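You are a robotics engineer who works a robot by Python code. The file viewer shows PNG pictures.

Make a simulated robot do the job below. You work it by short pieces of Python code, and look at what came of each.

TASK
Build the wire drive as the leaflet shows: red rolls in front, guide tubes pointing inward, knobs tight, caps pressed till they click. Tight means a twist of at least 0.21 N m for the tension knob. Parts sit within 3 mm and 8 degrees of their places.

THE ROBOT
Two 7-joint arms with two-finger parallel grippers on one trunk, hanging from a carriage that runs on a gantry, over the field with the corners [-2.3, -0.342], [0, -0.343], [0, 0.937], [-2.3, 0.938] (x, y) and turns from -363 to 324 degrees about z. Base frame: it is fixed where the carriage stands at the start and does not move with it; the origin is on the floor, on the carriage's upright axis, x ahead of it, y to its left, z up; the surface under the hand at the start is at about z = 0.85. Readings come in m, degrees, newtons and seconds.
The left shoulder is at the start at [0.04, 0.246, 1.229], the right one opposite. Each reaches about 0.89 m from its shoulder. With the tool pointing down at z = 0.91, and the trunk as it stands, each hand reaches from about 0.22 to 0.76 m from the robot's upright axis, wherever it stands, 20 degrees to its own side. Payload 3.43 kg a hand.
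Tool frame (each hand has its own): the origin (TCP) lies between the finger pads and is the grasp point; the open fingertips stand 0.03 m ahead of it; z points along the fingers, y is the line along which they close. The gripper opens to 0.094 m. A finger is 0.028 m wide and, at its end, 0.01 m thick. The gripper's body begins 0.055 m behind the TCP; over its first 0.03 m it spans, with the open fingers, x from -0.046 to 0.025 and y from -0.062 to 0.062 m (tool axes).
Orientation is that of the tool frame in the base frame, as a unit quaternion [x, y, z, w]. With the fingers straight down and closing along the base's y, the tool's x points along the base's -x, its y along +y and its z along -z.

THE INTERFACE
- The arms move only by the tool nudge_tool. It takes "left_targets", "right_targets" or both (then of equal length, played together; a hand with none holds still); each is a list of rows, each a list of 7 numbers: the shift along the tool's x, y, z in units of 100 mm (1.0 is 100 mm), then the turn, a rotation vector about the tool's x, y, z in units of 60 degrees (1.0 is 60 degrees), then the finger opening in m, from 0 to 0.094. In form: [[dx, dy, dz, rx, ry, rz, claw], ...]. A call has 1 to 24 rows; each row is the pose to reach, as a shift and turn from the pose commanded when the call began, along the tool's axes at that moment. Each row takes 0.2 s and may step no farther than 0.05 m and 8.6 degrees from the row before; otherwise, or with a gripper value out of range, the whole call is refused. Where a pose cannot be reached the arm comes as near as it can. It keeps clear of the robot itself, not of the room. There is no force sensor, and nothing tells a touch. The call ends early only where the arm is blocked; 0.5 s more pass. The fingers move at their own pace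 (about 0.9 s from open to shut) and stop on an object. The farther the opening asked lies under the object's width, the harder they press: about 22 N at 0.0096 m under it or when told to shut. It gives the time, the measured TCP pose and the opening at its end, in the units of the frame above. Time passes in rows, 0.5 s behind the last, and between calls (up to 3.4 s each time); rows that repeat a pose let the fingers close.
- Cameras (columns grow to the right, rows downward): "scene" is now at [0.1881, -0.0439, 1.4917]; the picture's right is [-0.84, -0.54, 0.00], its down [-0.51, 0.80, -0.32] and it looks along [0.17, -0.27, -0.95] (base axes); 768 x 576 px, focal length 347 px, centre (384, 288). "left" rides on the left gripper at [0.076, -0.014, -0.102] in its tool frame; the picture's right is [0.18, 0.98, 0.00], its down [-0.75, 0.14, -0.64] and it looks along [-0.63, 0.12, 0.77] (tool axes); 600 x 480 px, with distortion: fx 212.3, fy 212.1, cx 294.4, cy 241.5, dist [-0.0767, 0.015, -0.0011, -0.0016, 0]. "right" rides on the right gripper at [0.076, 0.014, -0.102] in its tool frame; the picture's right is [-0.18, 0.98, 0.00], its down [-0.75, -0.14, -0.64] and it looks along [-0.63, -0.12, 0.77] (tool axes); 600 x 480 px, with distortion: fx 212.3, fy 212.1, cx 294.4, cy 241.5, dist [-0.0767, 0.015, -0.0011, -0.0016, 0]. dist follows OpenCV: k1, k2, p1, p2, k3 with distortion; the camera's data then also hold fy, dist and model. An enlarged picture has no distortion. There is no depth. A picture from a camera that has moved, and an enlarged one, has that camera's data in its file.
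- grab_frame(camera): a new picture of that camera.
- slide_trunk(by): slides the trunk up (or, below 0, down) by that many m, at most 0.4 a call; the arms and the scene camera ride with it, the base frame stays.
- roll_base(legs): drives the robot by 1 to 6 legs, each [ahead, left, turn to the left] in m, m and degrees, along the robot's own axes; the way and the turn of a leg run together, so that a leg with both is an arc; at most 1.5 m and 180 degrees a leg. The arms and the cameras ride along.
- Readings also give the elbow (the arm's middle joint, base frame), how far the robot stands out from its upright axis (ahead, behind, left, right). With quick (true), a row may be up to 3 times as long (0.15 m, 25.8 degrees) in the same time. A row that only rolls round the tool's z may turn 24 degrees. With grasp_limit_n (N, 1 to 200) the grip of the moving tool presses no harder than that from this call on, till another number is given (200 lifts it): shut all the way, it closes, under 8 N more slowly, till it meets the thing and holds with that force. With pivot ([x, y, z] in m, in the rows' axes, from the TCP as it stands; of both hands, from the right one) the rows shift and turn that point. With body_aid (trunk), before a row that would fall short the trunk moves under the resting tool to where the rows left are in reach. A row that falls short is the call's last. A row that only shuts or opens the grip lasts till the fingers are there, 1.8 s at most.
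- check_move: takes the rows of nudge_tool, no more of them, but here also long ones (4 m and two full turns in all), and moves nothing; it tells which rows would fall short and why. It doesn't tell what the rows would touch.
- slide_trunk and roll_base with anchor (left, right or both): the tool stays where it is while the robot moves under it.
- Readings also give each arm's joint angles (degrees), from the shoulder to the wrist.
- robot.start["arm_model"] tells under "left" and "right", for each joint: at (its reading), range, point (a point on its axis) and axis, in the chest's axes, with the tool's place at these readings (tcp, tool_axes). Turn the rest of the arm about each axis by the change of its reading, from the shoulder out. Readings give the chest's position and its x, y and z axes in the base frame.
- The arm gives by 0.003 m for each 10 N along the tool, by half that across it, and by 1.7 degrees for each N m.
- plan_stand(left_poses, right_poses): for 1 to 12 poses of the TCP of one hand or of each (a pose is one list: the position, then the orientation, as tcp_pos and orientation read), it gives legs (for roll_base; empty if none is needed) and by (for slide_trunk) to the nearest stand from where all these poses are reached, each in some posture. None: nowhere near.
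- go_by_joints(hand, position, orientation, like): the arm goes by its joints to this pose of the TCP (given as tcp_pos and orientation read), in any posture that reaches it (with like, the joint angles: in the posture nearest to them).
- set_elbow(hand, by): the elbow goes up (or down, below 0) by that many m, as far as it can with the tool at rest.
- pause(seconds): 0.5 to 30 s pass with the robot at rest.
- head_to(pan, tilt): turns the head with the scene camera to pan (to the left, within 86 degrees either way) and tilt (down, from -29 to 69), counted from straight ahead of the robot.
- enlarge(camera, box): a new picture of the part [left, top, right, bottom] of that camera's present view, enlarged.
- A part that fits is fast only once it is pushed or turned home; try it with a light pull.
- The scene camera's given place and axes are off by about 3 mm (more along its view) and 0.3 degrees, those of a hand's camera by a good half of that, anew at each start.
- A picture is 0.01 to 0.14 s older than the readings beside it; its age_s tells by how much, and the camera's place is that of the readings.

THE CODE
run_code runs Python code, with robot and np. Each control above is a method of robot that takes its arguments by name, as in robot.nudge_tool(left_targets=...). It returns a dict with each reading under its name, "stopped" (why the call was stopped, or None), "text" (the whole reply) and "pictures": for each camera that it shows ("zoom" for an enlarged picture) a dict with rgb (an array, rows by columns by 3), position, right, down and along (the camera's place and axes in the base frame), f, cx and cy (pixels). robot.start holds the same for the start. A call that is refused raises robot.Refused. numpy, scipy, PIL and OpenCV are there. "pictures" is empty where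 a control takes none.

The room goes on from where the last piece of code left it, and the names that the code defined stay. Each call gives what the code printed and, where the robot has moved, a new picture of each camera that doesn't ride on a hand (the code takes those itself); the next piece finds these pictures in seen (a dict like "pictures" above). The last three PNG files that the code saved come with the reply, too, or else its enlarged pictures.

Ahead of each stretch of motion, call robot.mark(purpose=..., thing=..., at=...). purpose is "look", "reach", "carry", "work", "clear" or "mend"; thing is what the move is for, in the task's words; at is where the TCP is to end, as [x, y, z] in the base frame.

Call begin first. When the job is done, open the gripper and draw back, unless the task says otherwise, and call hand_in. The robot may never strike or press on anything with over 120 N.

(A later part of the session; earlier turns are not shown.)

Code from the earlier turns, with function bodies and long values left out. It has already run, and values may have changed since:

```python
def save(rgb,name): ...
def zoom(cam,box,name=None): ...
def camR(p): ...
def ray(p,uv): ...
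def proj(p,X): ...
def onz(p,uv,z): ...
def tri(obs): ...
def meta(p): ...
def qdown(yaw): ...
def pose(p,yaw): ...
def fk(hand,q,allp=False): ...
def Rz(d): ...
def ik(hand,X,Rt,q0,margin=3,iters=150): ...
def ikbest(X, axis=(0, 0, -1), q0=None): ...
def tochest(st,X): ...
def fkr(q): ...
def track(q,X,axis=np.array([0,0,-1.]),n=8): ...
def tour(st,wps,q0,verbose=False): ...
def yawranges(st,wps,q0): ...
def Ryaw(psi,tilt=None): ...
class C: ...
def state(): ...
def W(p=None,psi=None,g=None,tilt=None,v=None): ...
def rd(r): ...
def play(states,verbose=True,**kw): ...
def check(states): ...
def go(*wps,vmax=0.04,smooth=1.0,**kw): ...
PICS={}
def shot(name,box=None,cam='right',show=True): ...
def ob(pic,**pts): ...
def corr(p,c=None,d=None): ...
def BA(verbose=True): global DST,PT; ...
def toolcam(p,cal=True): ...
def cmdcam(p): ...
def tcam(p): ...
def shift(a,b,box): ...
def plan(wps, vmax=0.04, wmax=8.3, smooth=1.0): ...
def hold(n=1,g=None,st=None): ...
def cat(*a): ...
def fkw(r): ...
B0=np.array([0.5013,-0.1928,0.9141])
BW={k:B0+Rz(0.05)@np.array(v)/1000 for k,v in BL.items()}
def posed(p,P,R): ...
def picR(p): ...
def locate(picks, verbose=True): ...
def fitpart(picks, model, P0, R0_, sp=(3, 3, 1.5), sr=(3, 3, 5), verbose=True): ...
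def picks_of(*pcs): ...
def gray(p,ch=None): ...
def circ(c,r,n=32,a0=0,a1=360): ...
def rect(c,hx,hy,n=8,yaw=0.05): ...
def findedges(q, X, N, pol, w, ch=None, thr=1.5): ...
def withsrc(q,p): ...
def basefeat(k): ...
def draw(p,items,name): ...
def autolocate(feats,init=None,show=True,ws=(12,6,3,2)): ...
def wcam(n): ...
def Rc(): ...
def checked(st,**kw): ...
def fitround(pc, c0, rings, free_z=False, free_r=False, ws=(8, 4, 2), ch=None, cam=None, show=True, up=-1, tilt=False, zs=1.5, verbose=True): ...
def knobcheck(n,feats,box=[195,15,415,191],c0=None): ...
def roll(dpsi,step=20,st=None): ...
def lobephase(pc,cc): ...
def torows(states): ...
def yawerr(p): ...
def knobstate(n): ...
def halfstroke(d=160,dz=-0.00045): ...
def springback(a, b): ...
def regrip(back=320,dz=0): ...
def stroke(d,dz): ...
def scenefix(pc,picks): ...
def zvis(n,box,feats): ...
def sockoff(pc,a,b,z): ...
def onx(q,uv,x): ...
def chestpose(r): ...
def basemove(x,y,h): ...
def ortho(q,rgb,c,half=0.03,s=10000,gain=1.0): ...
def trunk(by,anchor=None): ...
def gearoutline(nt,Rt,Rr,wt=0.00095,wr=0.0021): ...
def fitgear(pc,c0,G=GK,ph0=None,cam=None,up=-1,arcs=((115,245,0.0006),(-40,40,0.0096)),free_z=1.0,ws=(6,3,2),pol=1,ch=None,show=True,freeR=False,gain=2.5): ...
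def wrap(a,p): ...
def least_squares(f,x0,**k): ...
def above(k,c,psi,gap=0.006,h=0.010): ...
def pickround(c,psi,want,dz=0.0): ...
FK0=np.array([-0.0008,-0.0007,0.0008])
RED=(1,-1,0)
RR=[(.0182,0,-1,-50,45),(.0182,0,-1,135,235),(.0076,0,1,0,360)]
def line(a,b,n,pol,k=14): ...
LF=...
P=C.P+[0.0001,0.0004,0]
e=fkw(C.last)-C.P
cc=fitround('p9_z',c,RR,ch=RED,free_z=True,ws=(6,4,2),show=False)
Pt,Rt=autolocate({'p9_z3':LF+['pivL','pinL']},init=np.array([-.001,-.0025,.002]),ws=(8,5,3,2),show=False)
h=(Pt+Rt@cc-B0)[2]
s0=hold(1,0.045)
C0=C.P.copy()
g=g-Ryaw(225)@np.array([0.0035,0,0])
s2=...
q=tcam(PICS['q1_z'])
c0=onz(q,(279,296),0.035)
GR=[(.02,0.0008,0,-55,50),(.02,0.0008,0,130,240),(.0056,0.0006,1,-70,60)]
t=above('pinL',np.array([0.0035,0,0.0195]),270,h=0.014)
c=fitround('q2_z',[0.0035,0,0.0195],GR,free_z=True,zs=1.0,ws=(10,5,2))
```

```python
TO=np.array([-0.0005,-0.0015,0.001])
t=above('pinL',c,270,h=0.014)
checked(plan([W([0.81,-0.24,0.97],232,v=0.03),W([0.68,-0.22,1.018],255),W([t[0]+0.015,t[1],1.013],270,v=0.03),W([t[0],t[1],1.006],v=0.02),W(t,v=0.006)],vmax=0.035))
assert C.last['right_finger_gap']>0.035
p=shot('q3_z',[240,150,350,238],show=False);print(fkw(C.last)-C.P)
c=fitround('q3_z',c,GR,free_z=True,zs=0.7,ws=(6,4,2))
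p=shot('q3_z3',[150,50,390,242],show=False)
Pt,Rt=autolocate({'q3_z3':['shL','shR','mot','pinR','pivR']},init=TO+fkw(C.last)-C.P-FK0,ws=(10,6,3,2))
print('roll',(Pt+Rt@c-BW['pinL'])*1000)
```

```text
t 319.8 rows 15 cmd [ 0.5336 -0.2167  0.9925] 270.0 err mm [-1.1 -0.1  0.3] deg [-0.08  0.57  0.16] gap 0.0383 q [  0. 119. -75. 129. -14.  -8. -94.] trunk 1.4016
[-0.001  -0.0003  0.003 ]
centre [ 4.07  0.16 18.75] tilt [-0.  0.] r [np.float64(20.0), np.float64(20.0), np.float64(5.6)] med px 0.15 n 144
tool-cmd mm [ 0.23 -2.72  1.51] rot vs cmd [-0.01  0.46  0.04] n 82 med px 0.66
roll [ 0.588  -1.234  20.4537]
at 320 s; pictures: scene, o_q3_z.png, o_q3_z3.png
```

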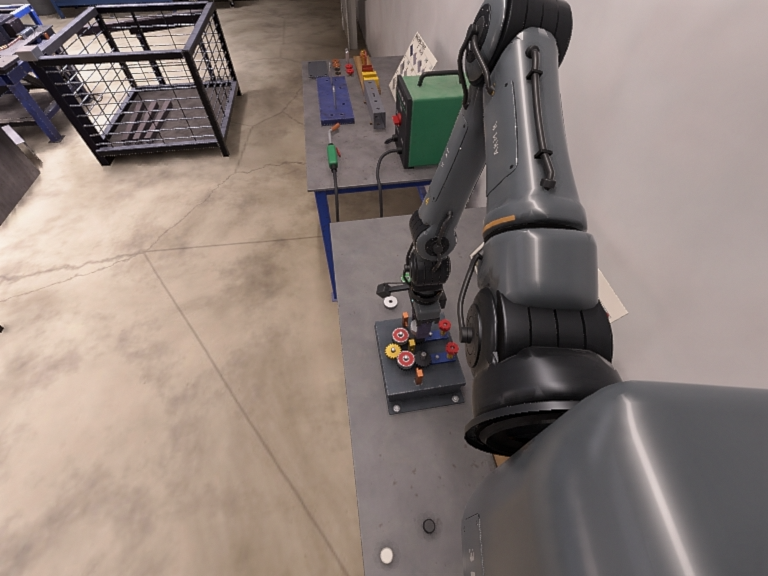

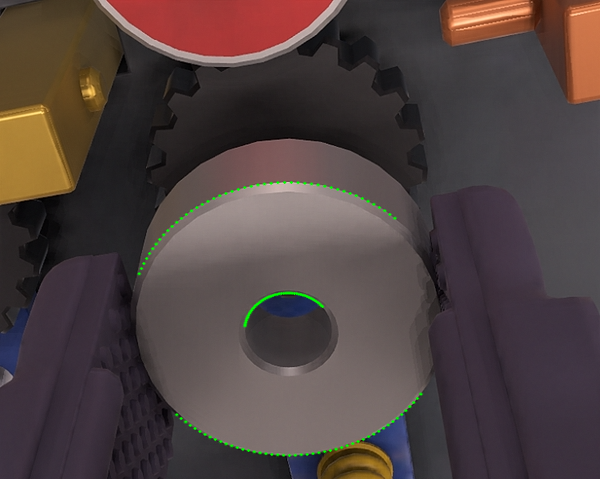

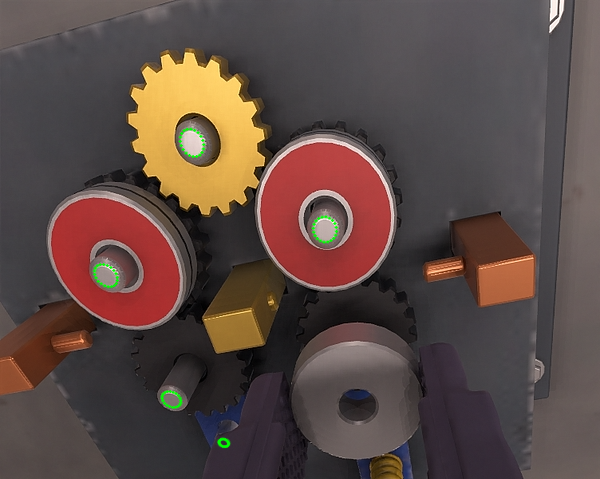

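```python
P=C.P+[-0.0006,0.0012,0]
go(W(P+[0,0,-0.003],v=0.003),W(P+[0,0,-0.014],v=0.004),W(P+[0,0,-0.0295]),vmax=0.006)
p=shot('q4_z',[225,140,365,252]);e=fkw(C.last)-C.P;print(e)
cc=fitround('q4_z',c,GR[:2],free_z=True,zs=0.7,ws=(6,4,2),show=False)
p=shot('q4_z3',[140,25,400,233],show=False)
Pt,Rt=autolocate({'q4_z3':['shL','shR','mot','pinR']},init=np.array([0.0002,-0.0027,0.002]),ws=(8,5,3,2),show=False)
h=(Pt+Rt@cc-B0)[2];print('roll top above deck',h);assert h<0.0335
robot.mark(purpose='clear',thing='grey roll',at=(C.P+[0,0,0.05]).tolist())
s0=hold(1,0.045);C0=C.P.copy();C.g=0.045
g=PT['grey1']+[0.0005,0.001,0]-Ryaw(270)@np.array([0.0035,0,0])-np.array([0.0002,-0.002,0])
s2=plan([W(C0+[0,0,0.047],v=0.02),W([0.66,-0.19,1.012],270,0.054),W([g[0],g[1],0.94]),W([g[0],g[1],0.901],v=0.012)])
robot.mark(purpose='reach',thing='second grey roll',at=[g[0],g[1],0.885])
checked(cat(s0,s2))
p=shot('r1_z',[235,140,355,236],show=False);print(fkw(C.last)-C.P)
c=fitround('r1_z',[0.0035,0,0.036],[(.02,0.0008,0,0,360),(.0056,0.0006,1,-70,60)],free_z=True,zs=1.0,ws=(16,8,4,2))
s=shot('s_a',[378,305,462,380],cam='scene')
```

```text
t 321.7 rows 8 cmd [ 0.533  -0.2155  0.963 ] 270.0 err mm [-1.  -1.9  2.7] deg [ 0.08 -0.08  0.  ] gap 0.0384 q [ -0. 114. -75. 126. -14. -11. -95.] trunk 1.4016
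[-0.0016 -0.0014  0.0035]
centre [ 4.09  0.1  18.77] tilt [-0.  0.] r [np.float64(20.0), np.float64(20.0)] med px 0.15 n 96
tool-cmd mm [ 0.27 -3.17  2.33] rot vs cmd [ 0.07 -0.02  0.06] n 70 med px 0.66
roll top above deck 0.032460194646994456
t 325.2 rows 13 cmd [ 0.694  -0.1773  0.901 ] 270.0 err mm [-1.9 -1.6  0.5] deg [ 0.08 -0.08  0.  ] gap 0.0546 q [  -6.   97.  -58.   88.  -26.    9. -104.] trunk 1.4016
[-0.0031 -0.0022  0.0022]
centre [ 4.14 -1.1  35.94] tilt [-0.  0.] r [np.float64(20.0), np.float64(5.6)] med px 0.22 n 96
at 325 s; pictures: scene, q4_z.png, o_r1_z.png, s_a.png
```

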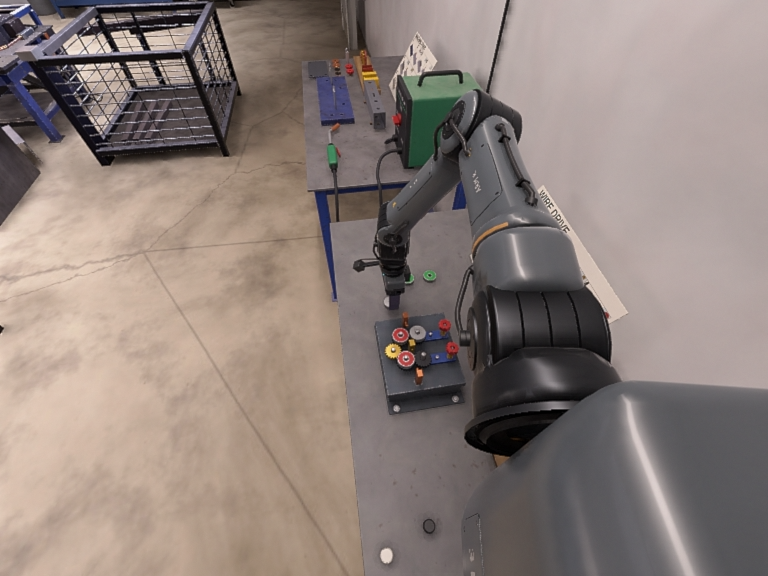

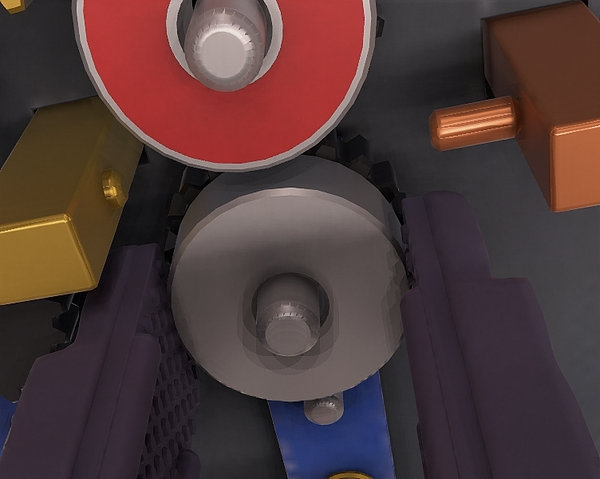

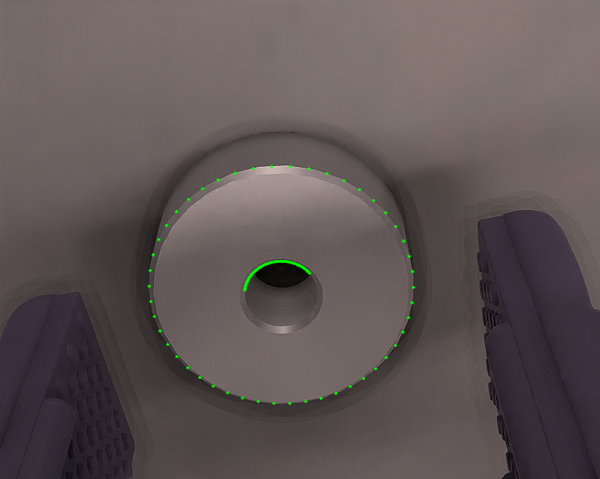

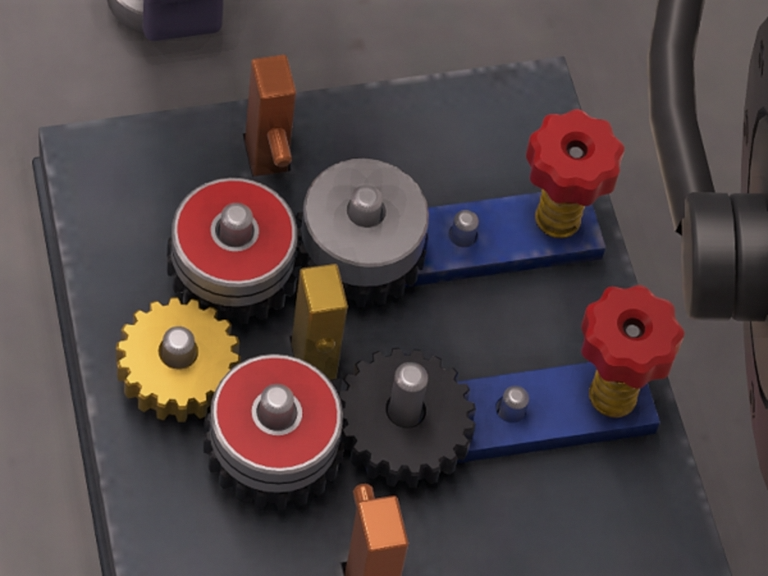

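```python
pickround(c,270,[0.004,0,0.0195])
TO=np.array([0.0001,-0.0027,0.0015])
t=above('pinR',np.array([0.004,0,0.0195]),270,h=0.014)
robot.mark(purpose='carry',thing='second grey roll',at=[t[0],t[1],0.964])
go(W(C.P+[0,0,0.008],v=0.006),W(C.P+[0,0,0.03]),vmax=0.015)
p=shot('r2_z',[240,150,350,238],show=False)
assert C.last['right_finger_gap']>0.035
c=fitround('r2_z',[0.004,0,0.0195],GR,free_z=True,zs=1.0,ws=(10,5,2),show=False)
t=above('pinR',c,270,h=0.014)
checked(plan([W([0.685,-0.18,0.98],v=0.03),W([0.64,-0.19,1.016]),W([t[0]+0.015,t[1],1.012],270,v=0.03),W([t[0],t[1],1.005],v=0.02),W(t,v=0.006)],vmax=0.035))
assert C.last['right_finger_gap']>0.035
p=shot('r3_z',[240,150,350,238],show=False);print(fkw(C.last)-C.P)
c=fitround('r3_z',c,GR,free_z=True,zs=0.7,ws=(6,4,2))
p=shot('r3_z3',[215,35,455,227],show=False)
Pt,Rt=autolocate({'r3_z3':['shL','shR','mot','pinL','pivL']},init=TO,ws=(10,6,3,2))
print('roll',(Pt+Rt@c-BW['pinR'])*1000)
```

```text
t 327.7 rows 6 cmd [ 0.6917 -0.1779  0.8846] 270.0 err mm [-1.5 -2.4  0.5] deg [0. 0. 0.] gap 0.0395 q [  -6.   94.  -58.   86.  -27.    8. -105.] trunk 1.4016
t 328.9 rows 4 cmd [ 0.6917 -0.1779  0.9146] 270.0 err mm [-2.5 -1.8  1.7] deg [0. 0. 0.] gap 0.0395 q [  -6.  100.  -59.   91.  -26.    9. -102.] trunk 1.4016
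centre [ 4.07  0.06 19.23] tilt [ 0. -0.] r [np.float64(20.0), np.float64(20.0), np.float64(5.6)] med px 0.43 n 139
t 331.9 rows 13 cmd [ 0.4696 -0.2147  0.9925] 270.0 err mm [-1.3 -2.3  1.4] deg [0. 0. 0.] gap 0.0395 q [  0. 117. -76. 138. -14. -20. -92.] trunk 1.4012
[-0.0008 -0.0012  0.0012]
centre [ 4.33  0.14 18.66] tilt [-0.  0.] r [np.float64(20.0), np.float64(20.0), np.float64(5.6)] med px 0.2 n 143
tool-cmd mm [ 0.   -3.07  1.43] rot vs cmd [-0.03  0.05  0.03] n 100 med px 0.71
roll [-0.0408 -0.1126 20.4983]
at 332 s; pictures: scene, o_r3_z.png, o_r3_z3.png
```

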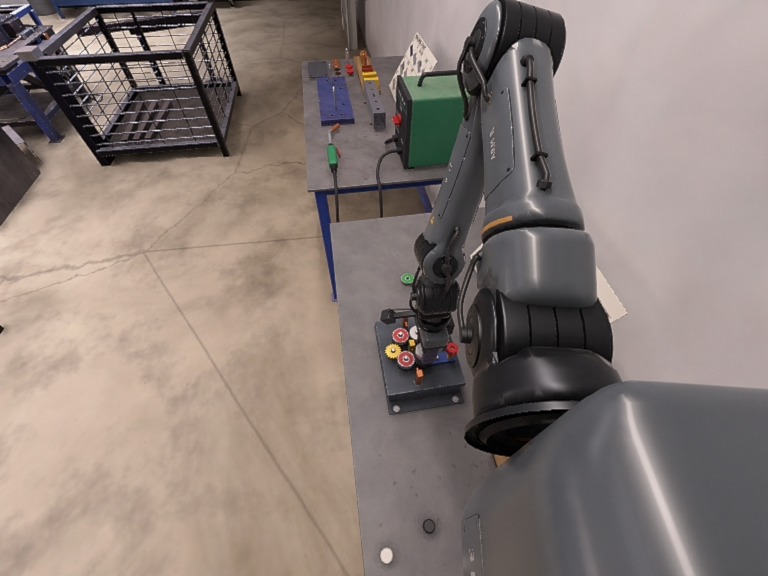

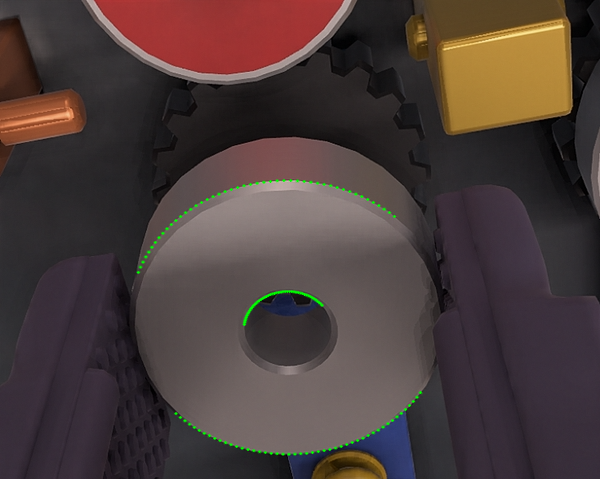

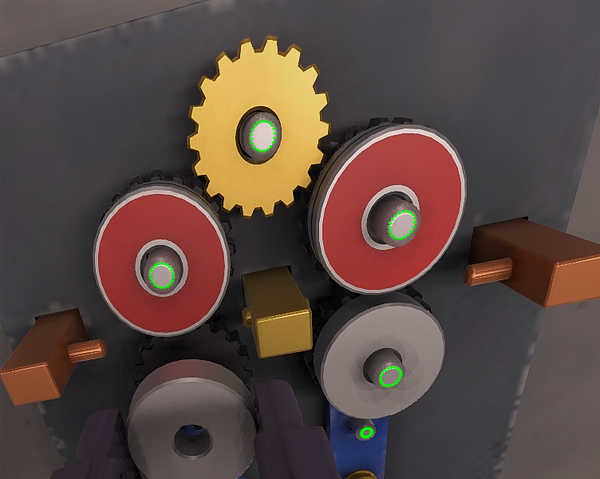

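```python
P=C.P.copy()
go(W(P+[0,0,-0.014],v=0.004),W(P+[0,0,-0.029]),vmax=0.006)
p=shot('r4_z',[225,140,365,252]);e=fkw(C.last)-C.P;print(e)
cc=fitround('r4_z',c,GR[:2],free_z=True,zs=0.7,ws=(6,4,2),show=False)
p=shot('r4_z3',[205,10,485,234],show=False)
Pt,Rt=autolocate({'r4_z3':['shL','shR','mot','pinL']},init=np.array([0.0,-0.003,0.002]),ws=(8,5,3,2),show=False)
h=(Pt+Rt@cc-B0)[2];print('roll top above deck',h);assert h<0.0335
robot.mark(purpose='clear',thing='second grey roll',at=(C.P+[0,0,0.05]).tolist())
s0=hold(1,0.045);C.g=0.045
checked(cat(s0,plan([W(C.P+[0,0,0.047],v=0.02)])))
q0=np.array(C.last['right_joint angles'])
wC=[(0.19,-0.21,1.01)]
for cp,tg in [((0.149,-0.157),(0.533,-0.172)),((0.114,-0.242),(0.469,-0.172)),((0.138,-0.291),(0.533,-0.214)),((0.118,-0.068),(0.469,-0.214))]:
    wC+=[cp+(0.94,),cp+(0.884,),cp+(0.94,),(0.35,tg[1],1.01),tg+(1.01,),tg+(0.96,),tg+(1.01,),(0.3,tg[1],1.0)]
for st in [(-0.28,-0.2,77,1.40),(-0.31,-0.2,77,1.40),(-0.3,-0.15,70,1.40),(-0.28,-0.1,65,1.40),(-0.25,-0.05,55,1.40),(-0.3,-0.17,77,1.44),(-0.28,-0.1,62,1.44)]: print(st,tour(st,wC,q0))
p=shot('r5_full');s=shot('s_caps',[365,495,473,576],cam='scene')
```

```text
t 333.8 rows 7 cmd [ 0.4696 -0.2147  0.9635] 270.0 err mm [-0.7 -0.8  1.7] deg [0. 0. 0.] gap 0.0395 q [ -1. 111. -76. 134. -14. -22. -93.] trunk 1.4012
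[-0.0003 -0.0019  0.0014]
centre [ 4.38  0.09 18.62] tilt [-0. -0.] r [np.float64(20.0), np.float64(20.0)] med px 0.2 n 96
tool-cmd mm [ 0.11 -3.36  1.2 ] rot vs cmd [ 0.02  0.06 -0.  ] n 80 med px 0.71
roll top above deck 0.03202197379585403
t 335.7 rows 5 cmd [ 0.4696 -0.2147  1.0105] 270.0 err mm [ 0.9 -1.7  2.1] deg [0. 0. 0.] gap 0.0452 q [  1. 120. -76. 140. -14. -18. -92.] trunk 1.4011
(-0.28, -0.2, 77, 1.4) (np.float64(5.4), np.float64(0.0))
(-0.31, -0.2, 77, 1.4) (np.float64(8.4), np.float64(0.0))
(-0.3, -0.15, 70, 1.4) (np.float64(8.2), np.float64(0.0))
(-0.28, -0.1, 65, 1.4) (np.float64(6.5), np.float64(0.0))
(-0.25, -0.05, 55, 1.4) (np.float64(4.3), np.float64(0.0))
(-0.3, -0.17, 77, 1.44) (np.float64(13.1), np.float64(0.0))
(-0.28, -0.1, 62, 1.44) (np.float64(10.5), np.float64(0.0))
at 336 s; pictures: scene, r4_z.png, r5_full.png, s_caps.png
```

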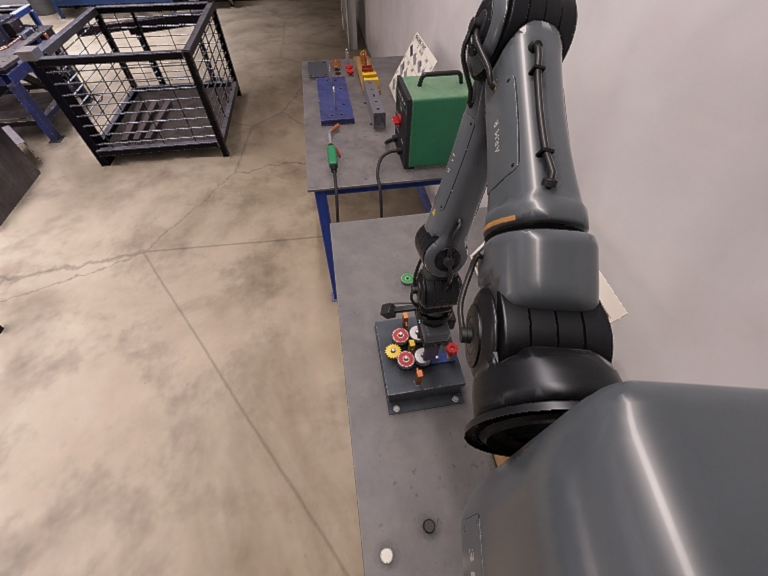

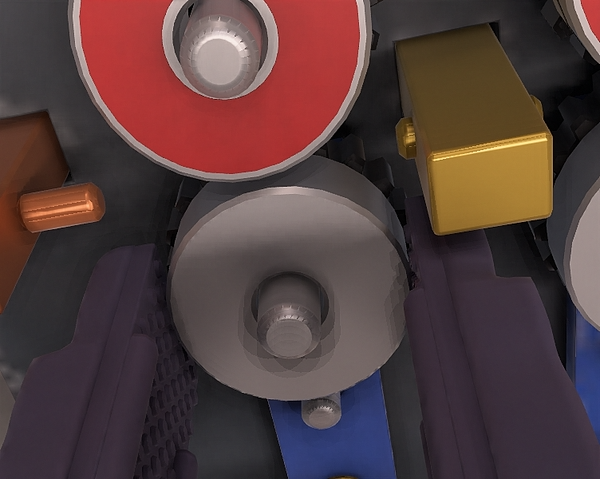

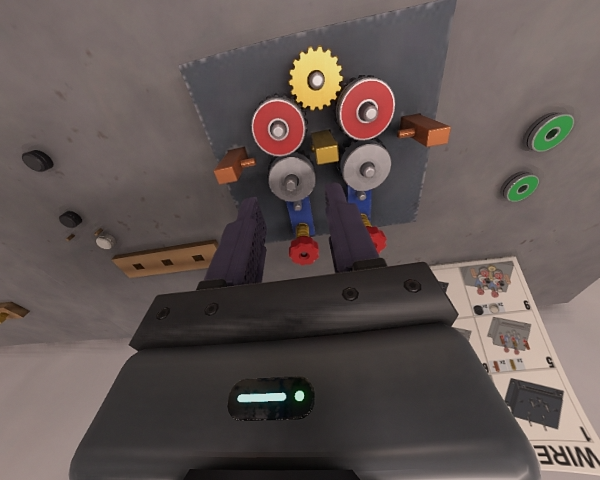

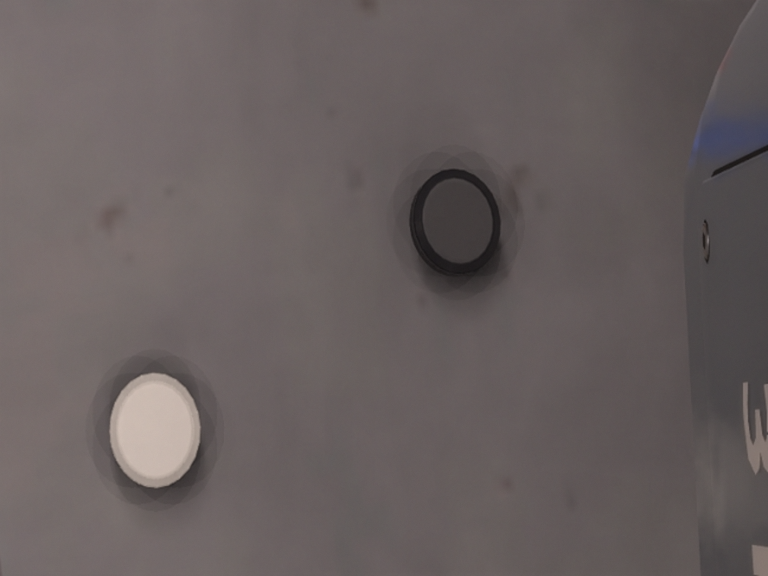

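```python
robot.mark(purpose='reach',thing='black cap',at=[0.149,-0.157,0.886])
r=basemove(-0.31,-0.2,76.6);print(C.P,C.psi,rd(r)[0])
p=shot('t0_full')
```

```text
None [-0.3062, -0.2005, 76.9] [-0.3082, -0.2014, 1.4021] [0.1612, -0.2145, 1.011]
predicted [ 0.1612 -0.2119  1.0105] fk [ 0.1615 -0.2137  1.0125]
[ 0.1613 -0.2134  1.0105] 270.1765064917518 [ 0.1612 -0.2145  1.011 ]
at 338 s; pictures: scene, t0_full.png
```

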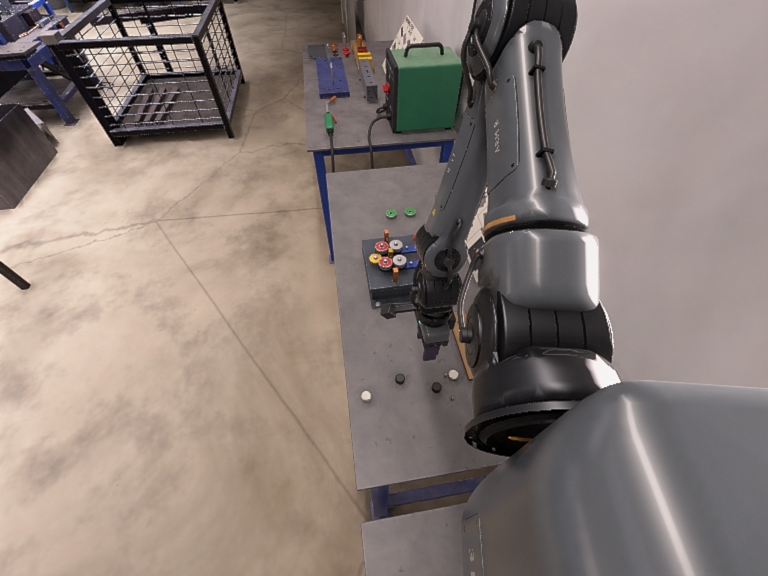

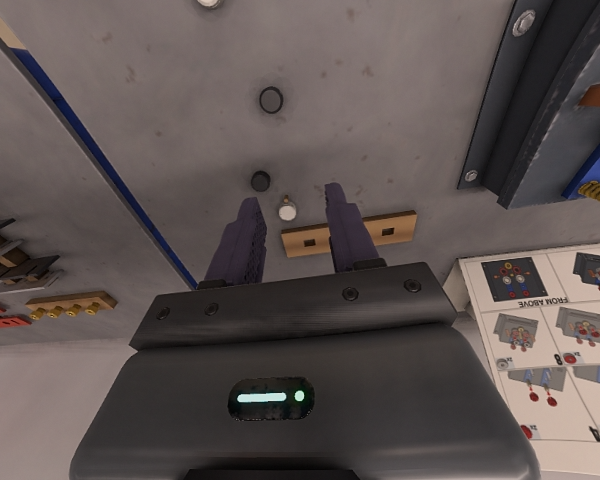

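```python
p=shot('t0_z1',[235,70,310,130],show=False);p=shot('t0_z2',[235,162,315,226],show=False)
save(np.hstack([np.clip(PICS['t0_z1']['rgb']*1.6,0,255),np.clip(PICS['t0_z2']['rgb'][:PICS['t0_z1']['rgb'].shape[0]]*1.6,0,255)]) if PICS['t0_z1']['rgb'].shape==PICS['t0_z2']['rgb'].shape else PICS['t0_z2']['rgb'],'t0.png')
print(PICS['t0_z1']['rgb'].shape,PICS['t0_z2']['rgb'].shape)
s=shot('t0_s',[350,340,478,436],cam='scene');s=shot('s_a',[355,220,435,290],cam='scene')
```

```text
(479, 600, 3) (479, 600, 3)
at 338 s; pictures: t0.png, t0_s.png, s_a.png
```

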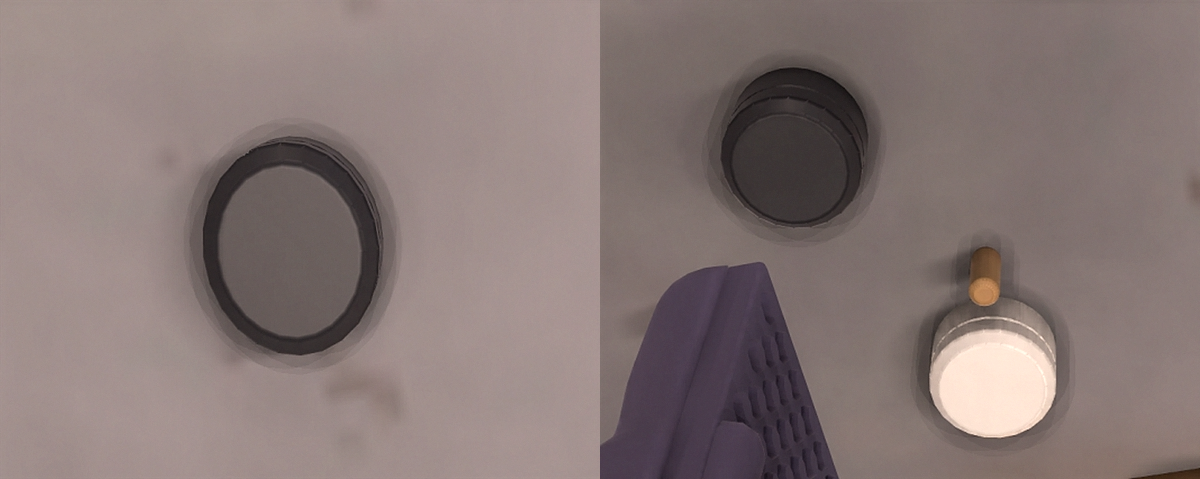

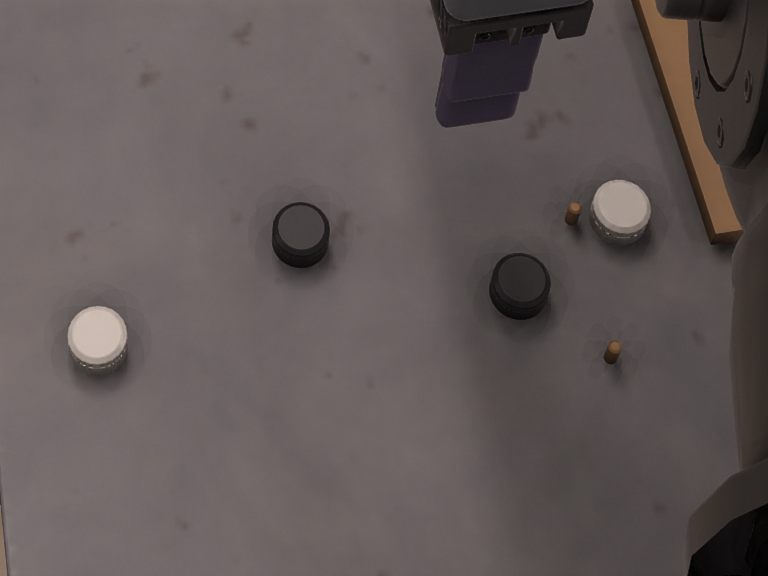

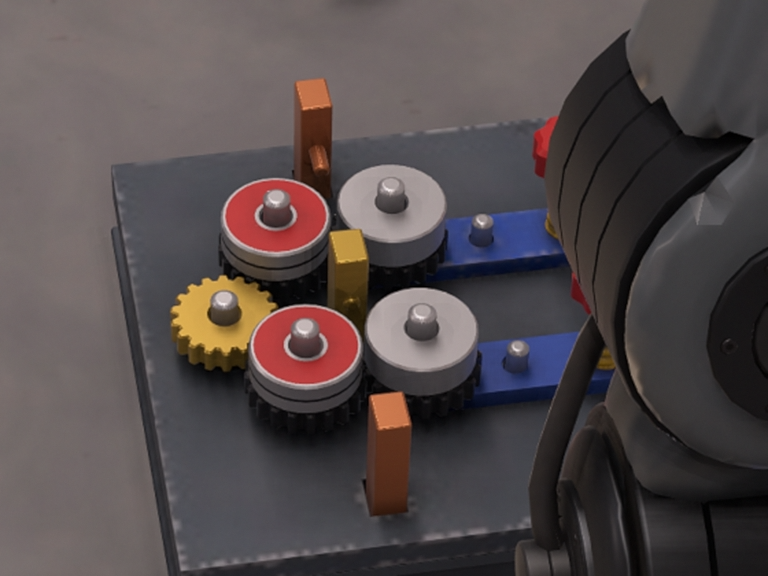

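```python
qs=corr(PICS['t0_s'])
for n,pc,a,b,old in [('K1','t0_z1',(290,251),(301,227),(wcam('zF'),(581,220))),('K2','t0_z2',(189,168),(521,280),(wcam('zE'),(262,308))),('W1','t0_z2',(392,388),(621,206),(wcam('zE'),(253,106)))]:
    q=cmdcam(PICS[pc]);X,e=tri([(q,a),(qs,b)]);X2,e2=tri([(qs,b),old]);print(n,X,np.round(e,4),X2,np.round(e2,4),onz(q,a,0.866));PT[n]=onz(q,a,0.866)
PT['W2']=onz(qs,(98,335),0.866)+PT['K1']-onz(qs,(301,227),0.866);print(PT['W2'])
g=PT['K1']
checked(plan([W([g[0],g[1],0.94],270,0.04),W([g[0],g[1],0.902],v=0.012)]))
p=shot('t1_z',[250,155,340,227],show=False);save(np.clip(p['rgb']*2.2,0,255),'t1_z.png');print(fkw(C.last)-C.P)
```

```text
K1 [ 0.1492 -0.1555  0.8672] [0.0011 0.0011] [ 0.1494 -0.1568  0.8667] [0.0001 0.0001] [ 0.1492 -0.1545  0.866 ]
K2 [ 0.1129 -0.2407  0.8654] [0.0008 0.0008] [ 0.1136 -0.242   0.8645] [0.0002 0.0002] [ 0.1129 -0.2396  0.866 ]
W1 [ 0.1377 -0.2906  0.8649] [0.0008 0.0008] [ 0.1381 -0.2913  0.8651] [0.0001 0.0001] [ 0.1376 -0.2891  0.866 ]
[ 0.1169 -0.0653  0.866 ]
t 340.0 rows 7 cmd [ 0.1492 -0.1545  0.902 ] 270.0 err mm [-1.9 -1.7  0.8] deg [0.   0.16 0.32] gap 0.0402 q [ -1.  94. -64. 125. -28. -27. -88.] trunk 1.4022
[-0.0012 -0.0011  0.0019]
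at 340 s; pictures: scene, t1_z.png
```

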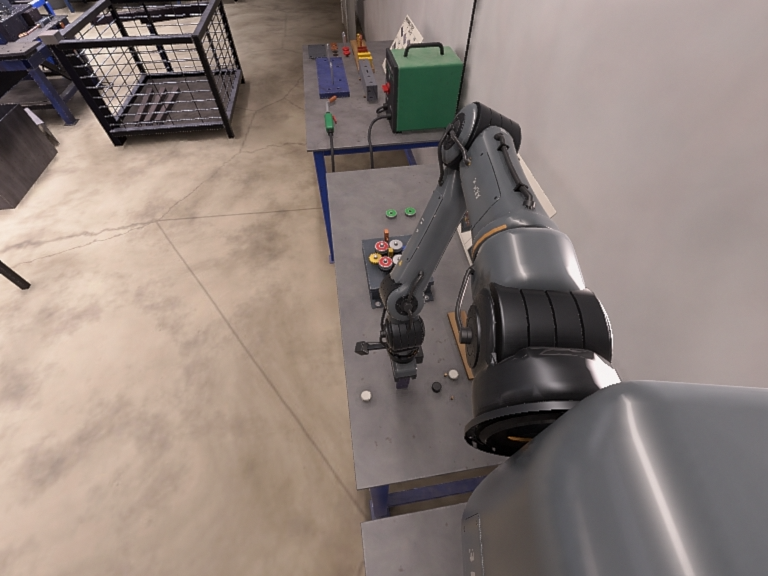

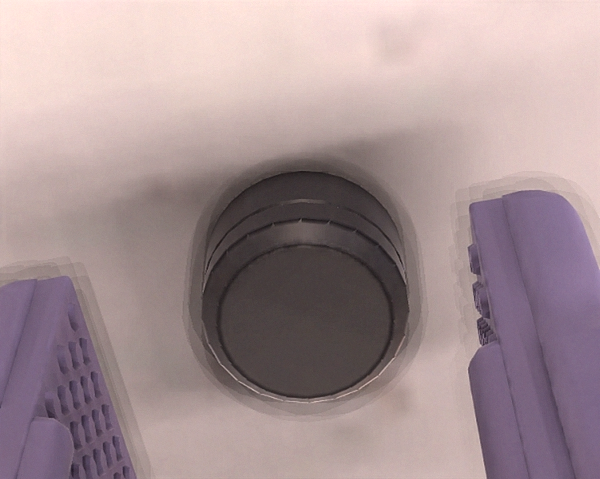

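```python
q=cmdcam(PICS['t0_z1']);fitround('t0_z1',onz(q,(290,251),0.8652),[(.0098,0,-1,0,360),(.012,0.002,1,200,330)],free_r=True,cam=q,up=1,ws=(6,3,2),show=False)
q=tcam(PICS['t1_z']);c0=onz(q,(305,319),0.037)
c=fitround('t1_z',c0,[(.0098,0,0,-60,60),(.0098,0,0,120,240),(.012,0.002,1,110,250)],free_r=True,ws=(6,3,2),show=False)
for h in (0.012,0.013,0.014,0.015): print(h,proj(q,c+[0.012,0,h]))
for h in (0.001,0.002,0.003,0.005,0.006): print(h,proj(q,c+[0.012,0,h]))
for h in (0.012,0.013,0.014): fitround('t1_z',c,[(.012,h,1,-65,60),(.012,0.002,1,110,250)],free_z=True,ws=(6,3,2),show=False)
```

```text
centre [ 148.94 -154.83  865.2 ] tilt [-0.  0.] r [np.float64(9.62), np.float64(12.04)] med px 0.22 n 96
centre [-0.26  1.44 37.  ] tilt [ 0. -0.] r [np.float64(9.45), np.float64(10.74), np.float64(12.14)] med px 0.7 n 144
0.012 [284.831 177.285]
0.013 [284.8677 173.6438]
0.014 [284.9039 170.0367]
0.015 [284.9399 166.4634]
0.001 [284.4038 219.7433]
0.002 [284.4446 215.6913]
0.003 [284.4849 211.6795]
0.005 [284.5645 203.7739]
0.006 [284.6037 199.879 ]
centre [ 1.67  1.8  33.83] tilt [-0. -0.] r [np.float64(12.0), np.float64(12.0)] med px 0.58 n 96
centre [ 0.46  1.61 35.68] tilt [-0.  0.] r [np.float64(12.0), np.float64(12.0)] med px 0.31 n 94
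centre [-0.68  1.42 37.37] tilt [0. 0.] r [np.float64(12.0), np.float64(12.0)] med px 0.42 n 93
at 340 s; pictures: none, as the robot has not moved
```

```python
CAP=[(.012,0.0132,1,-55,45),(.012,0.002,1,130,245)]
c=fitround('t1_z',[0,0.0015,0.0365],[(.012,0.0132,1,-65,60),(.012,0.002,1,110,250)],free_z=True,zs=0.7,ws=(6,3,2),show=False)
FK0=np.array([-0.0008,-0.001,0.0012])
pickround(c,270,[0.0,0,0.021])
p=shot('t2_z',[250,160,340,232],show=False)
c=fitround('t2_z',[0,0,0.021],CAP,free_z=True,zs=0.7,ws=(10,5,2),show=False)
TO=np.array([0.0,-0.002,0.0012])
t=above('shL',c,270,h=0.0132)
robot.mark(purpose='carry',thing='black cap',at=[t[0],t[1],0.979])
checked(plan([W(C.P+[0,0,0.012],v=0.01),W(C.P+[0.01,0,0.05],v=0.025),W([0.35,-0.16,1.015]),W([t[0]-0.01,t[1],1.012],v=0.035),W([t[0],t[1],1.005],v=0.02),W(t,v=0.006)]))
assert C.last['right_finger_gap']>0.02
p=shot('t3_z',[250,160,340,232],show=False);print(fkw(C.last)-C.P)
CAP0=[(r_,h_,0,a,b) for r_,h_,_,a,b in CAP]
c=fitround('t3_z',c,CAP0,free_z=True,zs=0.5,ws=(4,3,2))
p=shot('t3_z3',[160,90,400,282],show=False)
Pt,Rt=autolocate({'t3_z3':['shR','mot','pinR']},init=TO,ws=(10,6,3,2))
print('cap',(Pt+Rt@c-BW['shL'])*1000)
```

```text
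centre [ 0.19  1.57 36.1 ] tilt [-0.  0.] r [np.float64(12.0), np.float64(12.0)] med px 0.24 n 94
t 341.7 rows 5 cmd [ 0.1505 -0.1543  0.8869] 270.0 err mm [-1.  -1.4  1.4] deg [0.   0.16 0.32] gap 0.0231 q [ -1.  92. -64. 122. -28. -27. -89.] trunk 1.4022
centre [-0.69  0.28 20.46] tilt [-0. -0.] r [np.float64(12.0), np.float64(12.0)] med px 0.27 n 90
t 345.7 rows 17 cmd [ 0.533  -0.169   0.9936] 270.0 err mm [-0.5 -1.4 -0.5] deg [ 0.08 -0.08  0.32] gap 0.0231 q [ -47.   99.   -9.   56.  -41.   33. -119.] trunk 1.4026
[-0.0008 -0.0006  0.0009]
centre [-0.67  0.31 20.31] tilt [-0. -0.] r [np.float64(12.0), np.float64(12.0)] med px 0.37 n 89
tool-cmd mm [ 0.87 -2.84  0.04] rot vs cmd [ 0.03 -0.04  0.17] n 53 med px 0.71
cap [ 0.9113 -0.8137 18.1864]
at 346 s; pictures: scene, o_t3_z.png, o_t3_z3.png
```

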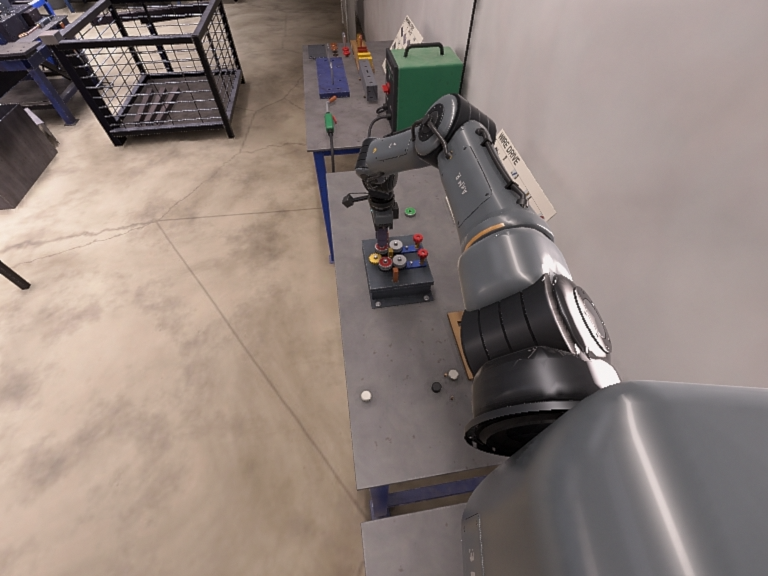

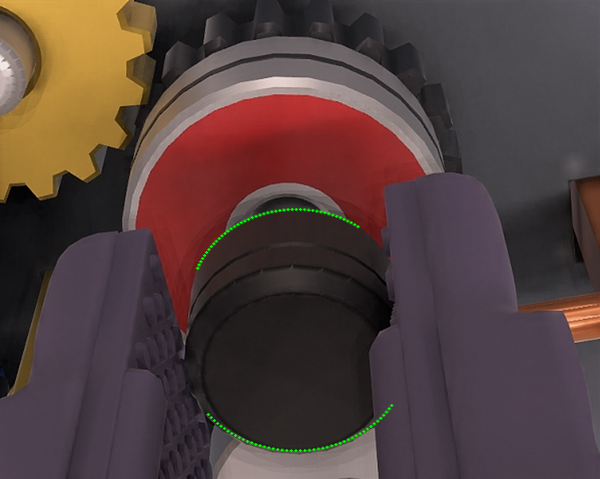

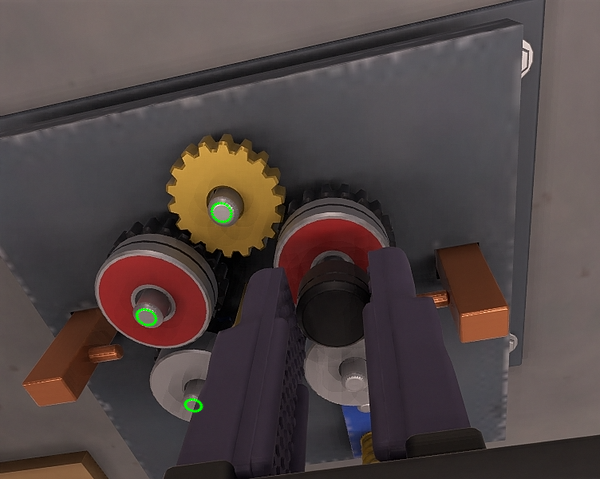

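```python
Pt,Rt=locate({'t3_z3':dict(shR=(147,316),mot=(222,211),pinL=(353,381))});print('cap',(Pt+Rt@c-BW['shL'])*1000)
b=(BW['shL']+[0,0,-0.009]-Pt)@Rt
print(fitround('t3_z',b,[(.0182,0,-1,-85,30),(.0076,0,1,-60,40)],ch=RED,free_z=True,ws=(8,4,2),show=False)*1000,b*1000,c*1000)
```

```text
tool-cmd mm [ 1.02 -2.63  1.28] rot vs cmd deg [ 0.02 -0.04  0.15] res px [0.6 0.6 1. ]
cap [ 1.0654 -0.6036 19.4254]
centre [ 0.67 -0.44 46.65] tilt [ 0. -0.] r [np.float64(18.2), np.float64(7.6)] med px 0.12 n 91
[ 0.6747 -0.4395 46.6514] [-0.0757 -0.7738 48.7328] [-0.6704  0.3118 20.308 ]
at 346 s; pictures: none, as the robot has not moved
```

```python
def capstate(n,feats_roll=True,z0=None):
    shot(n,[240,150,350,238],show=False)
    cc=fitround(n,c,CAP0,free_z=True,zs=0.7,ws=(5,3,2),show=False,verbose=False)
    e=fkw(C.last)-C.P;rz=(np.array(C.last['right_tcp_pos'])-C.P)[2];zt=C.P[2]+(e[2]-0.0009+rz-0.0002)/2+0.0005
    if feats_roll=='red' or feats_roll is True:
        rc=fitround(n,[c[0],c[1],zt-0.9470],[(.0182,0,-1,-75,30)],ch=RED,free_z=True,zs=0.7,ws=(10,5,2),show=False,verbose=False)
    else: rc=np.zeros(3)
    print(n,'cap in tool',np.round(cc*1000,1),'roll',np.round(rc*1000,1),'give fk',np.round(e*1000,1),'read z',round(rz*1000,1),'cap top above deck',round((zt-cc[2]-0.9141)*1000,1),'gap',C.last['right_finger_gap'])
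    save(np.clip(PICS[n]['rgb']*1.5,0,255),n+'.png');return cc,zt
P=C.P+[-0.0009,0.001,0]
robot.mark(purpose='work',thing='black cap',at=(P+[0,0,-0.0145]).tolist())
go(W(P+[0,0,-0.003],v=0.003),W(P+[0,0,-0.014]),vmax=0.003)
capstate('t4');s=shot('s_a',[360,225,410,270],cam='scene')
```

```text
t 347.3 rows 6 cmd [ 0.5321 -0.168   0.9796] 270.0 err mm [ 0.1 -0.5  2.8] deg [0.   0.16 0.32] gap 0.0231 q [ -56.  100.   -5.   56.  -36.   35. -115.] trunk 1.4028
t4 cap in tool [-1.   0.2 20.8] roll [-0.5 -0.1 35.7] give fk [-0.2 -1.7  3.7] read z 2.8 cap top above deck 47.9 gap 0.0231
at 347 s; pictures: scene, t4.png, s_a.png
```

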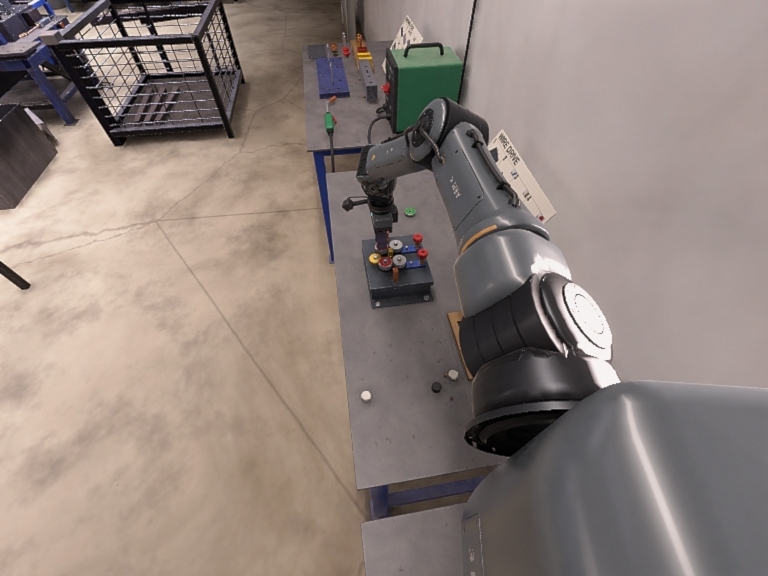

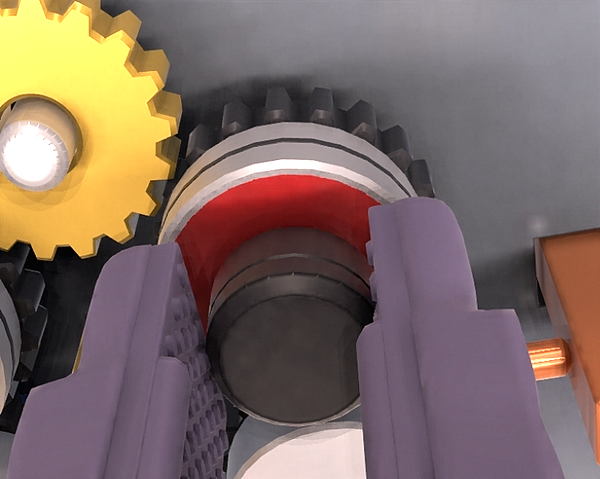

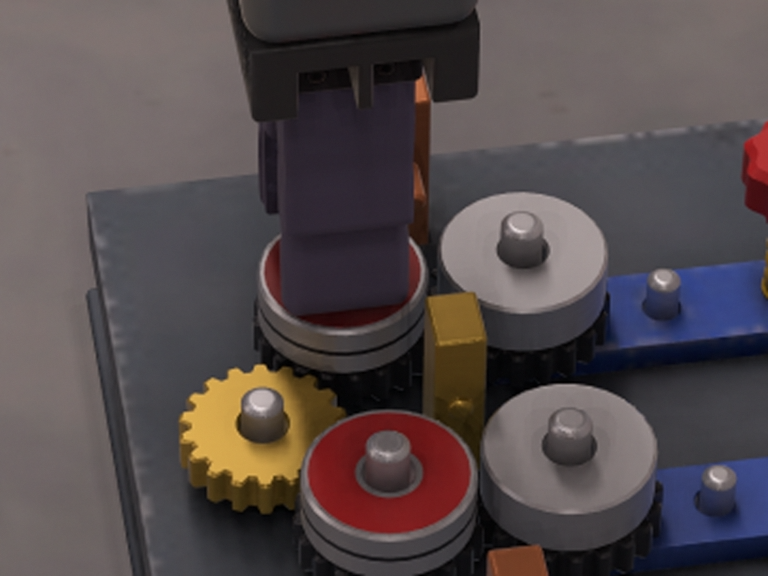

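```python
go(W(C.P+[0,0,-0.006]),vmax=0.002)
capstate('t5');s=shot('s_a',[360,225,410,270],cam='scene')
```

```text
t 348.4 rows 4 cmd [ 0.5321 -0.168   0.9736] 270.0 err mm [1.  0.1 4.7] deg [-0.24  0.4   0.24] gap 0.0232 q [ -60.  101.   -3.   55.  -33.   36. -113.] trunk 1.4028
t5 cap in tool [-1.2 -0.6 20.3] roll [-1.  -0.2 31.7] give fk [ 0.5 -0.5  5.7] read z 4.7 cap top above deck 44.4 gap 0.0232
at 348 s; pictures: scene, t5.png, s_a.png
```

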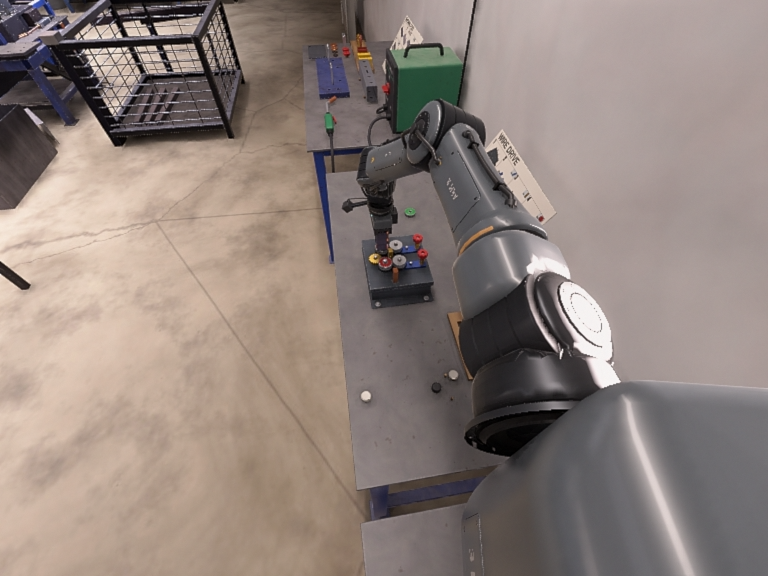

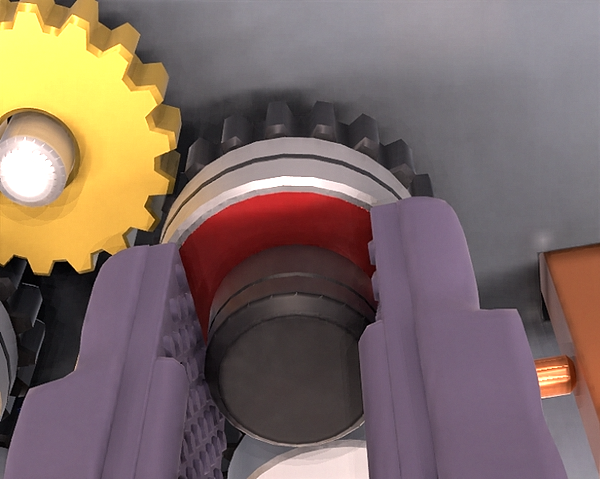

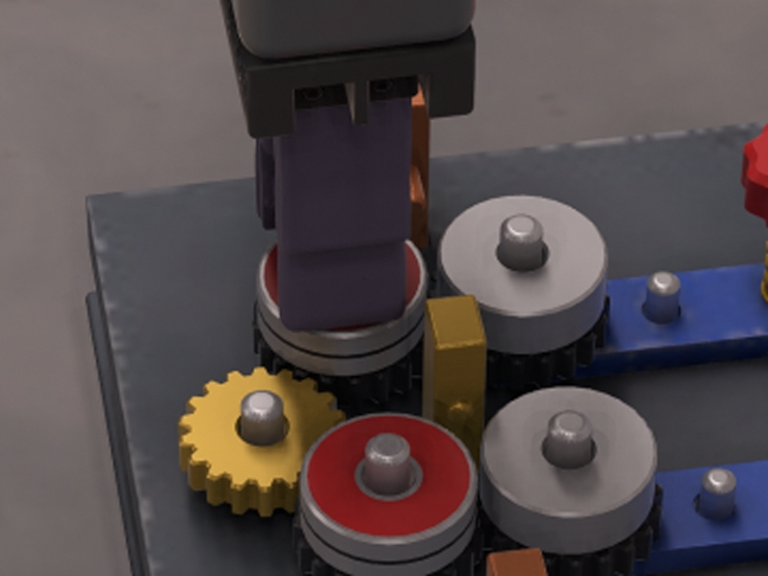

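```python
c=fitround('t5',[-0.001,0.0003,0.017],CAP0,free_z=True,zs=0.7,ws=(8,4,2),show=False)
P=C.P.copy()
s0=hold(2,0.032);s0[:,2]+=[0.004,0.005];C.P=P+[0,0,0.005];C.g=0.032
s1=plan([W([P[0],P[1]-0.0005,0.9965],v=0.012)]);s2=hold(1,0.0,s1);C.P=P
play(cat(s0,s1,s2))
p=shot('t6',[240,150,350,238]);s=shot('s_a',[360,225,410,270],cam='scene')
def zt():
    e=fkw(C.last)-C.P;rz=(np.array(C.last['right_tcp_pos'])-C.P)[2];g=(e[2]-0.0009+rz-0.0002)/2
    print('cmd z',round(C.P[2],4),'give mm',round(g*1000,1),'tool z',round(C.P[2]+g,4),'tips above deck',round((C.P[2]+g+0.0005-0.03-0.9141)*1000,1));return C.P[2]+g
zt()
go(W([C.P[0],C.P[1],0.9885]),vmax=0.003);zt();p=shot('t7',[240,150,350,238])
```

```text
centre [-1.5   0.18 16.8 ] tilt [ 0. -0.] r [np.float64(12.0), np.float64(12.0)] med px 0.52 n 69
t 350.7 rows 6 cmd [ 0.5321 -0.1685  0.9965] 270.0 err mm [ 0.  -0.7 -0.8] deg [-0.24  0.4   0.24] gap 0.0 q [ -46.   99.  -10.   56.  -41.   34. -118.] trunk 1.4027
cmd z 0.9965 give mm -0.5 tool z 0.996 tips above deck 52.4
t 352.0 rows 4 cmd [ 0.5321 -0.1685  0.9885] 270.0 err mm [-1.9 -0.4  1.5] deg [ 0.16 -0.    0.32] gap 0.0 q [ -49.   99.   -9.   56.  -39.   34. -117.] trunk 1.4028
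cmd z 0.9885 give mm 1.1 tool z 0.9896 tips above deck 46.0
at 352 s; pictures: scene, t6.png, s_a.png, t7.png
```

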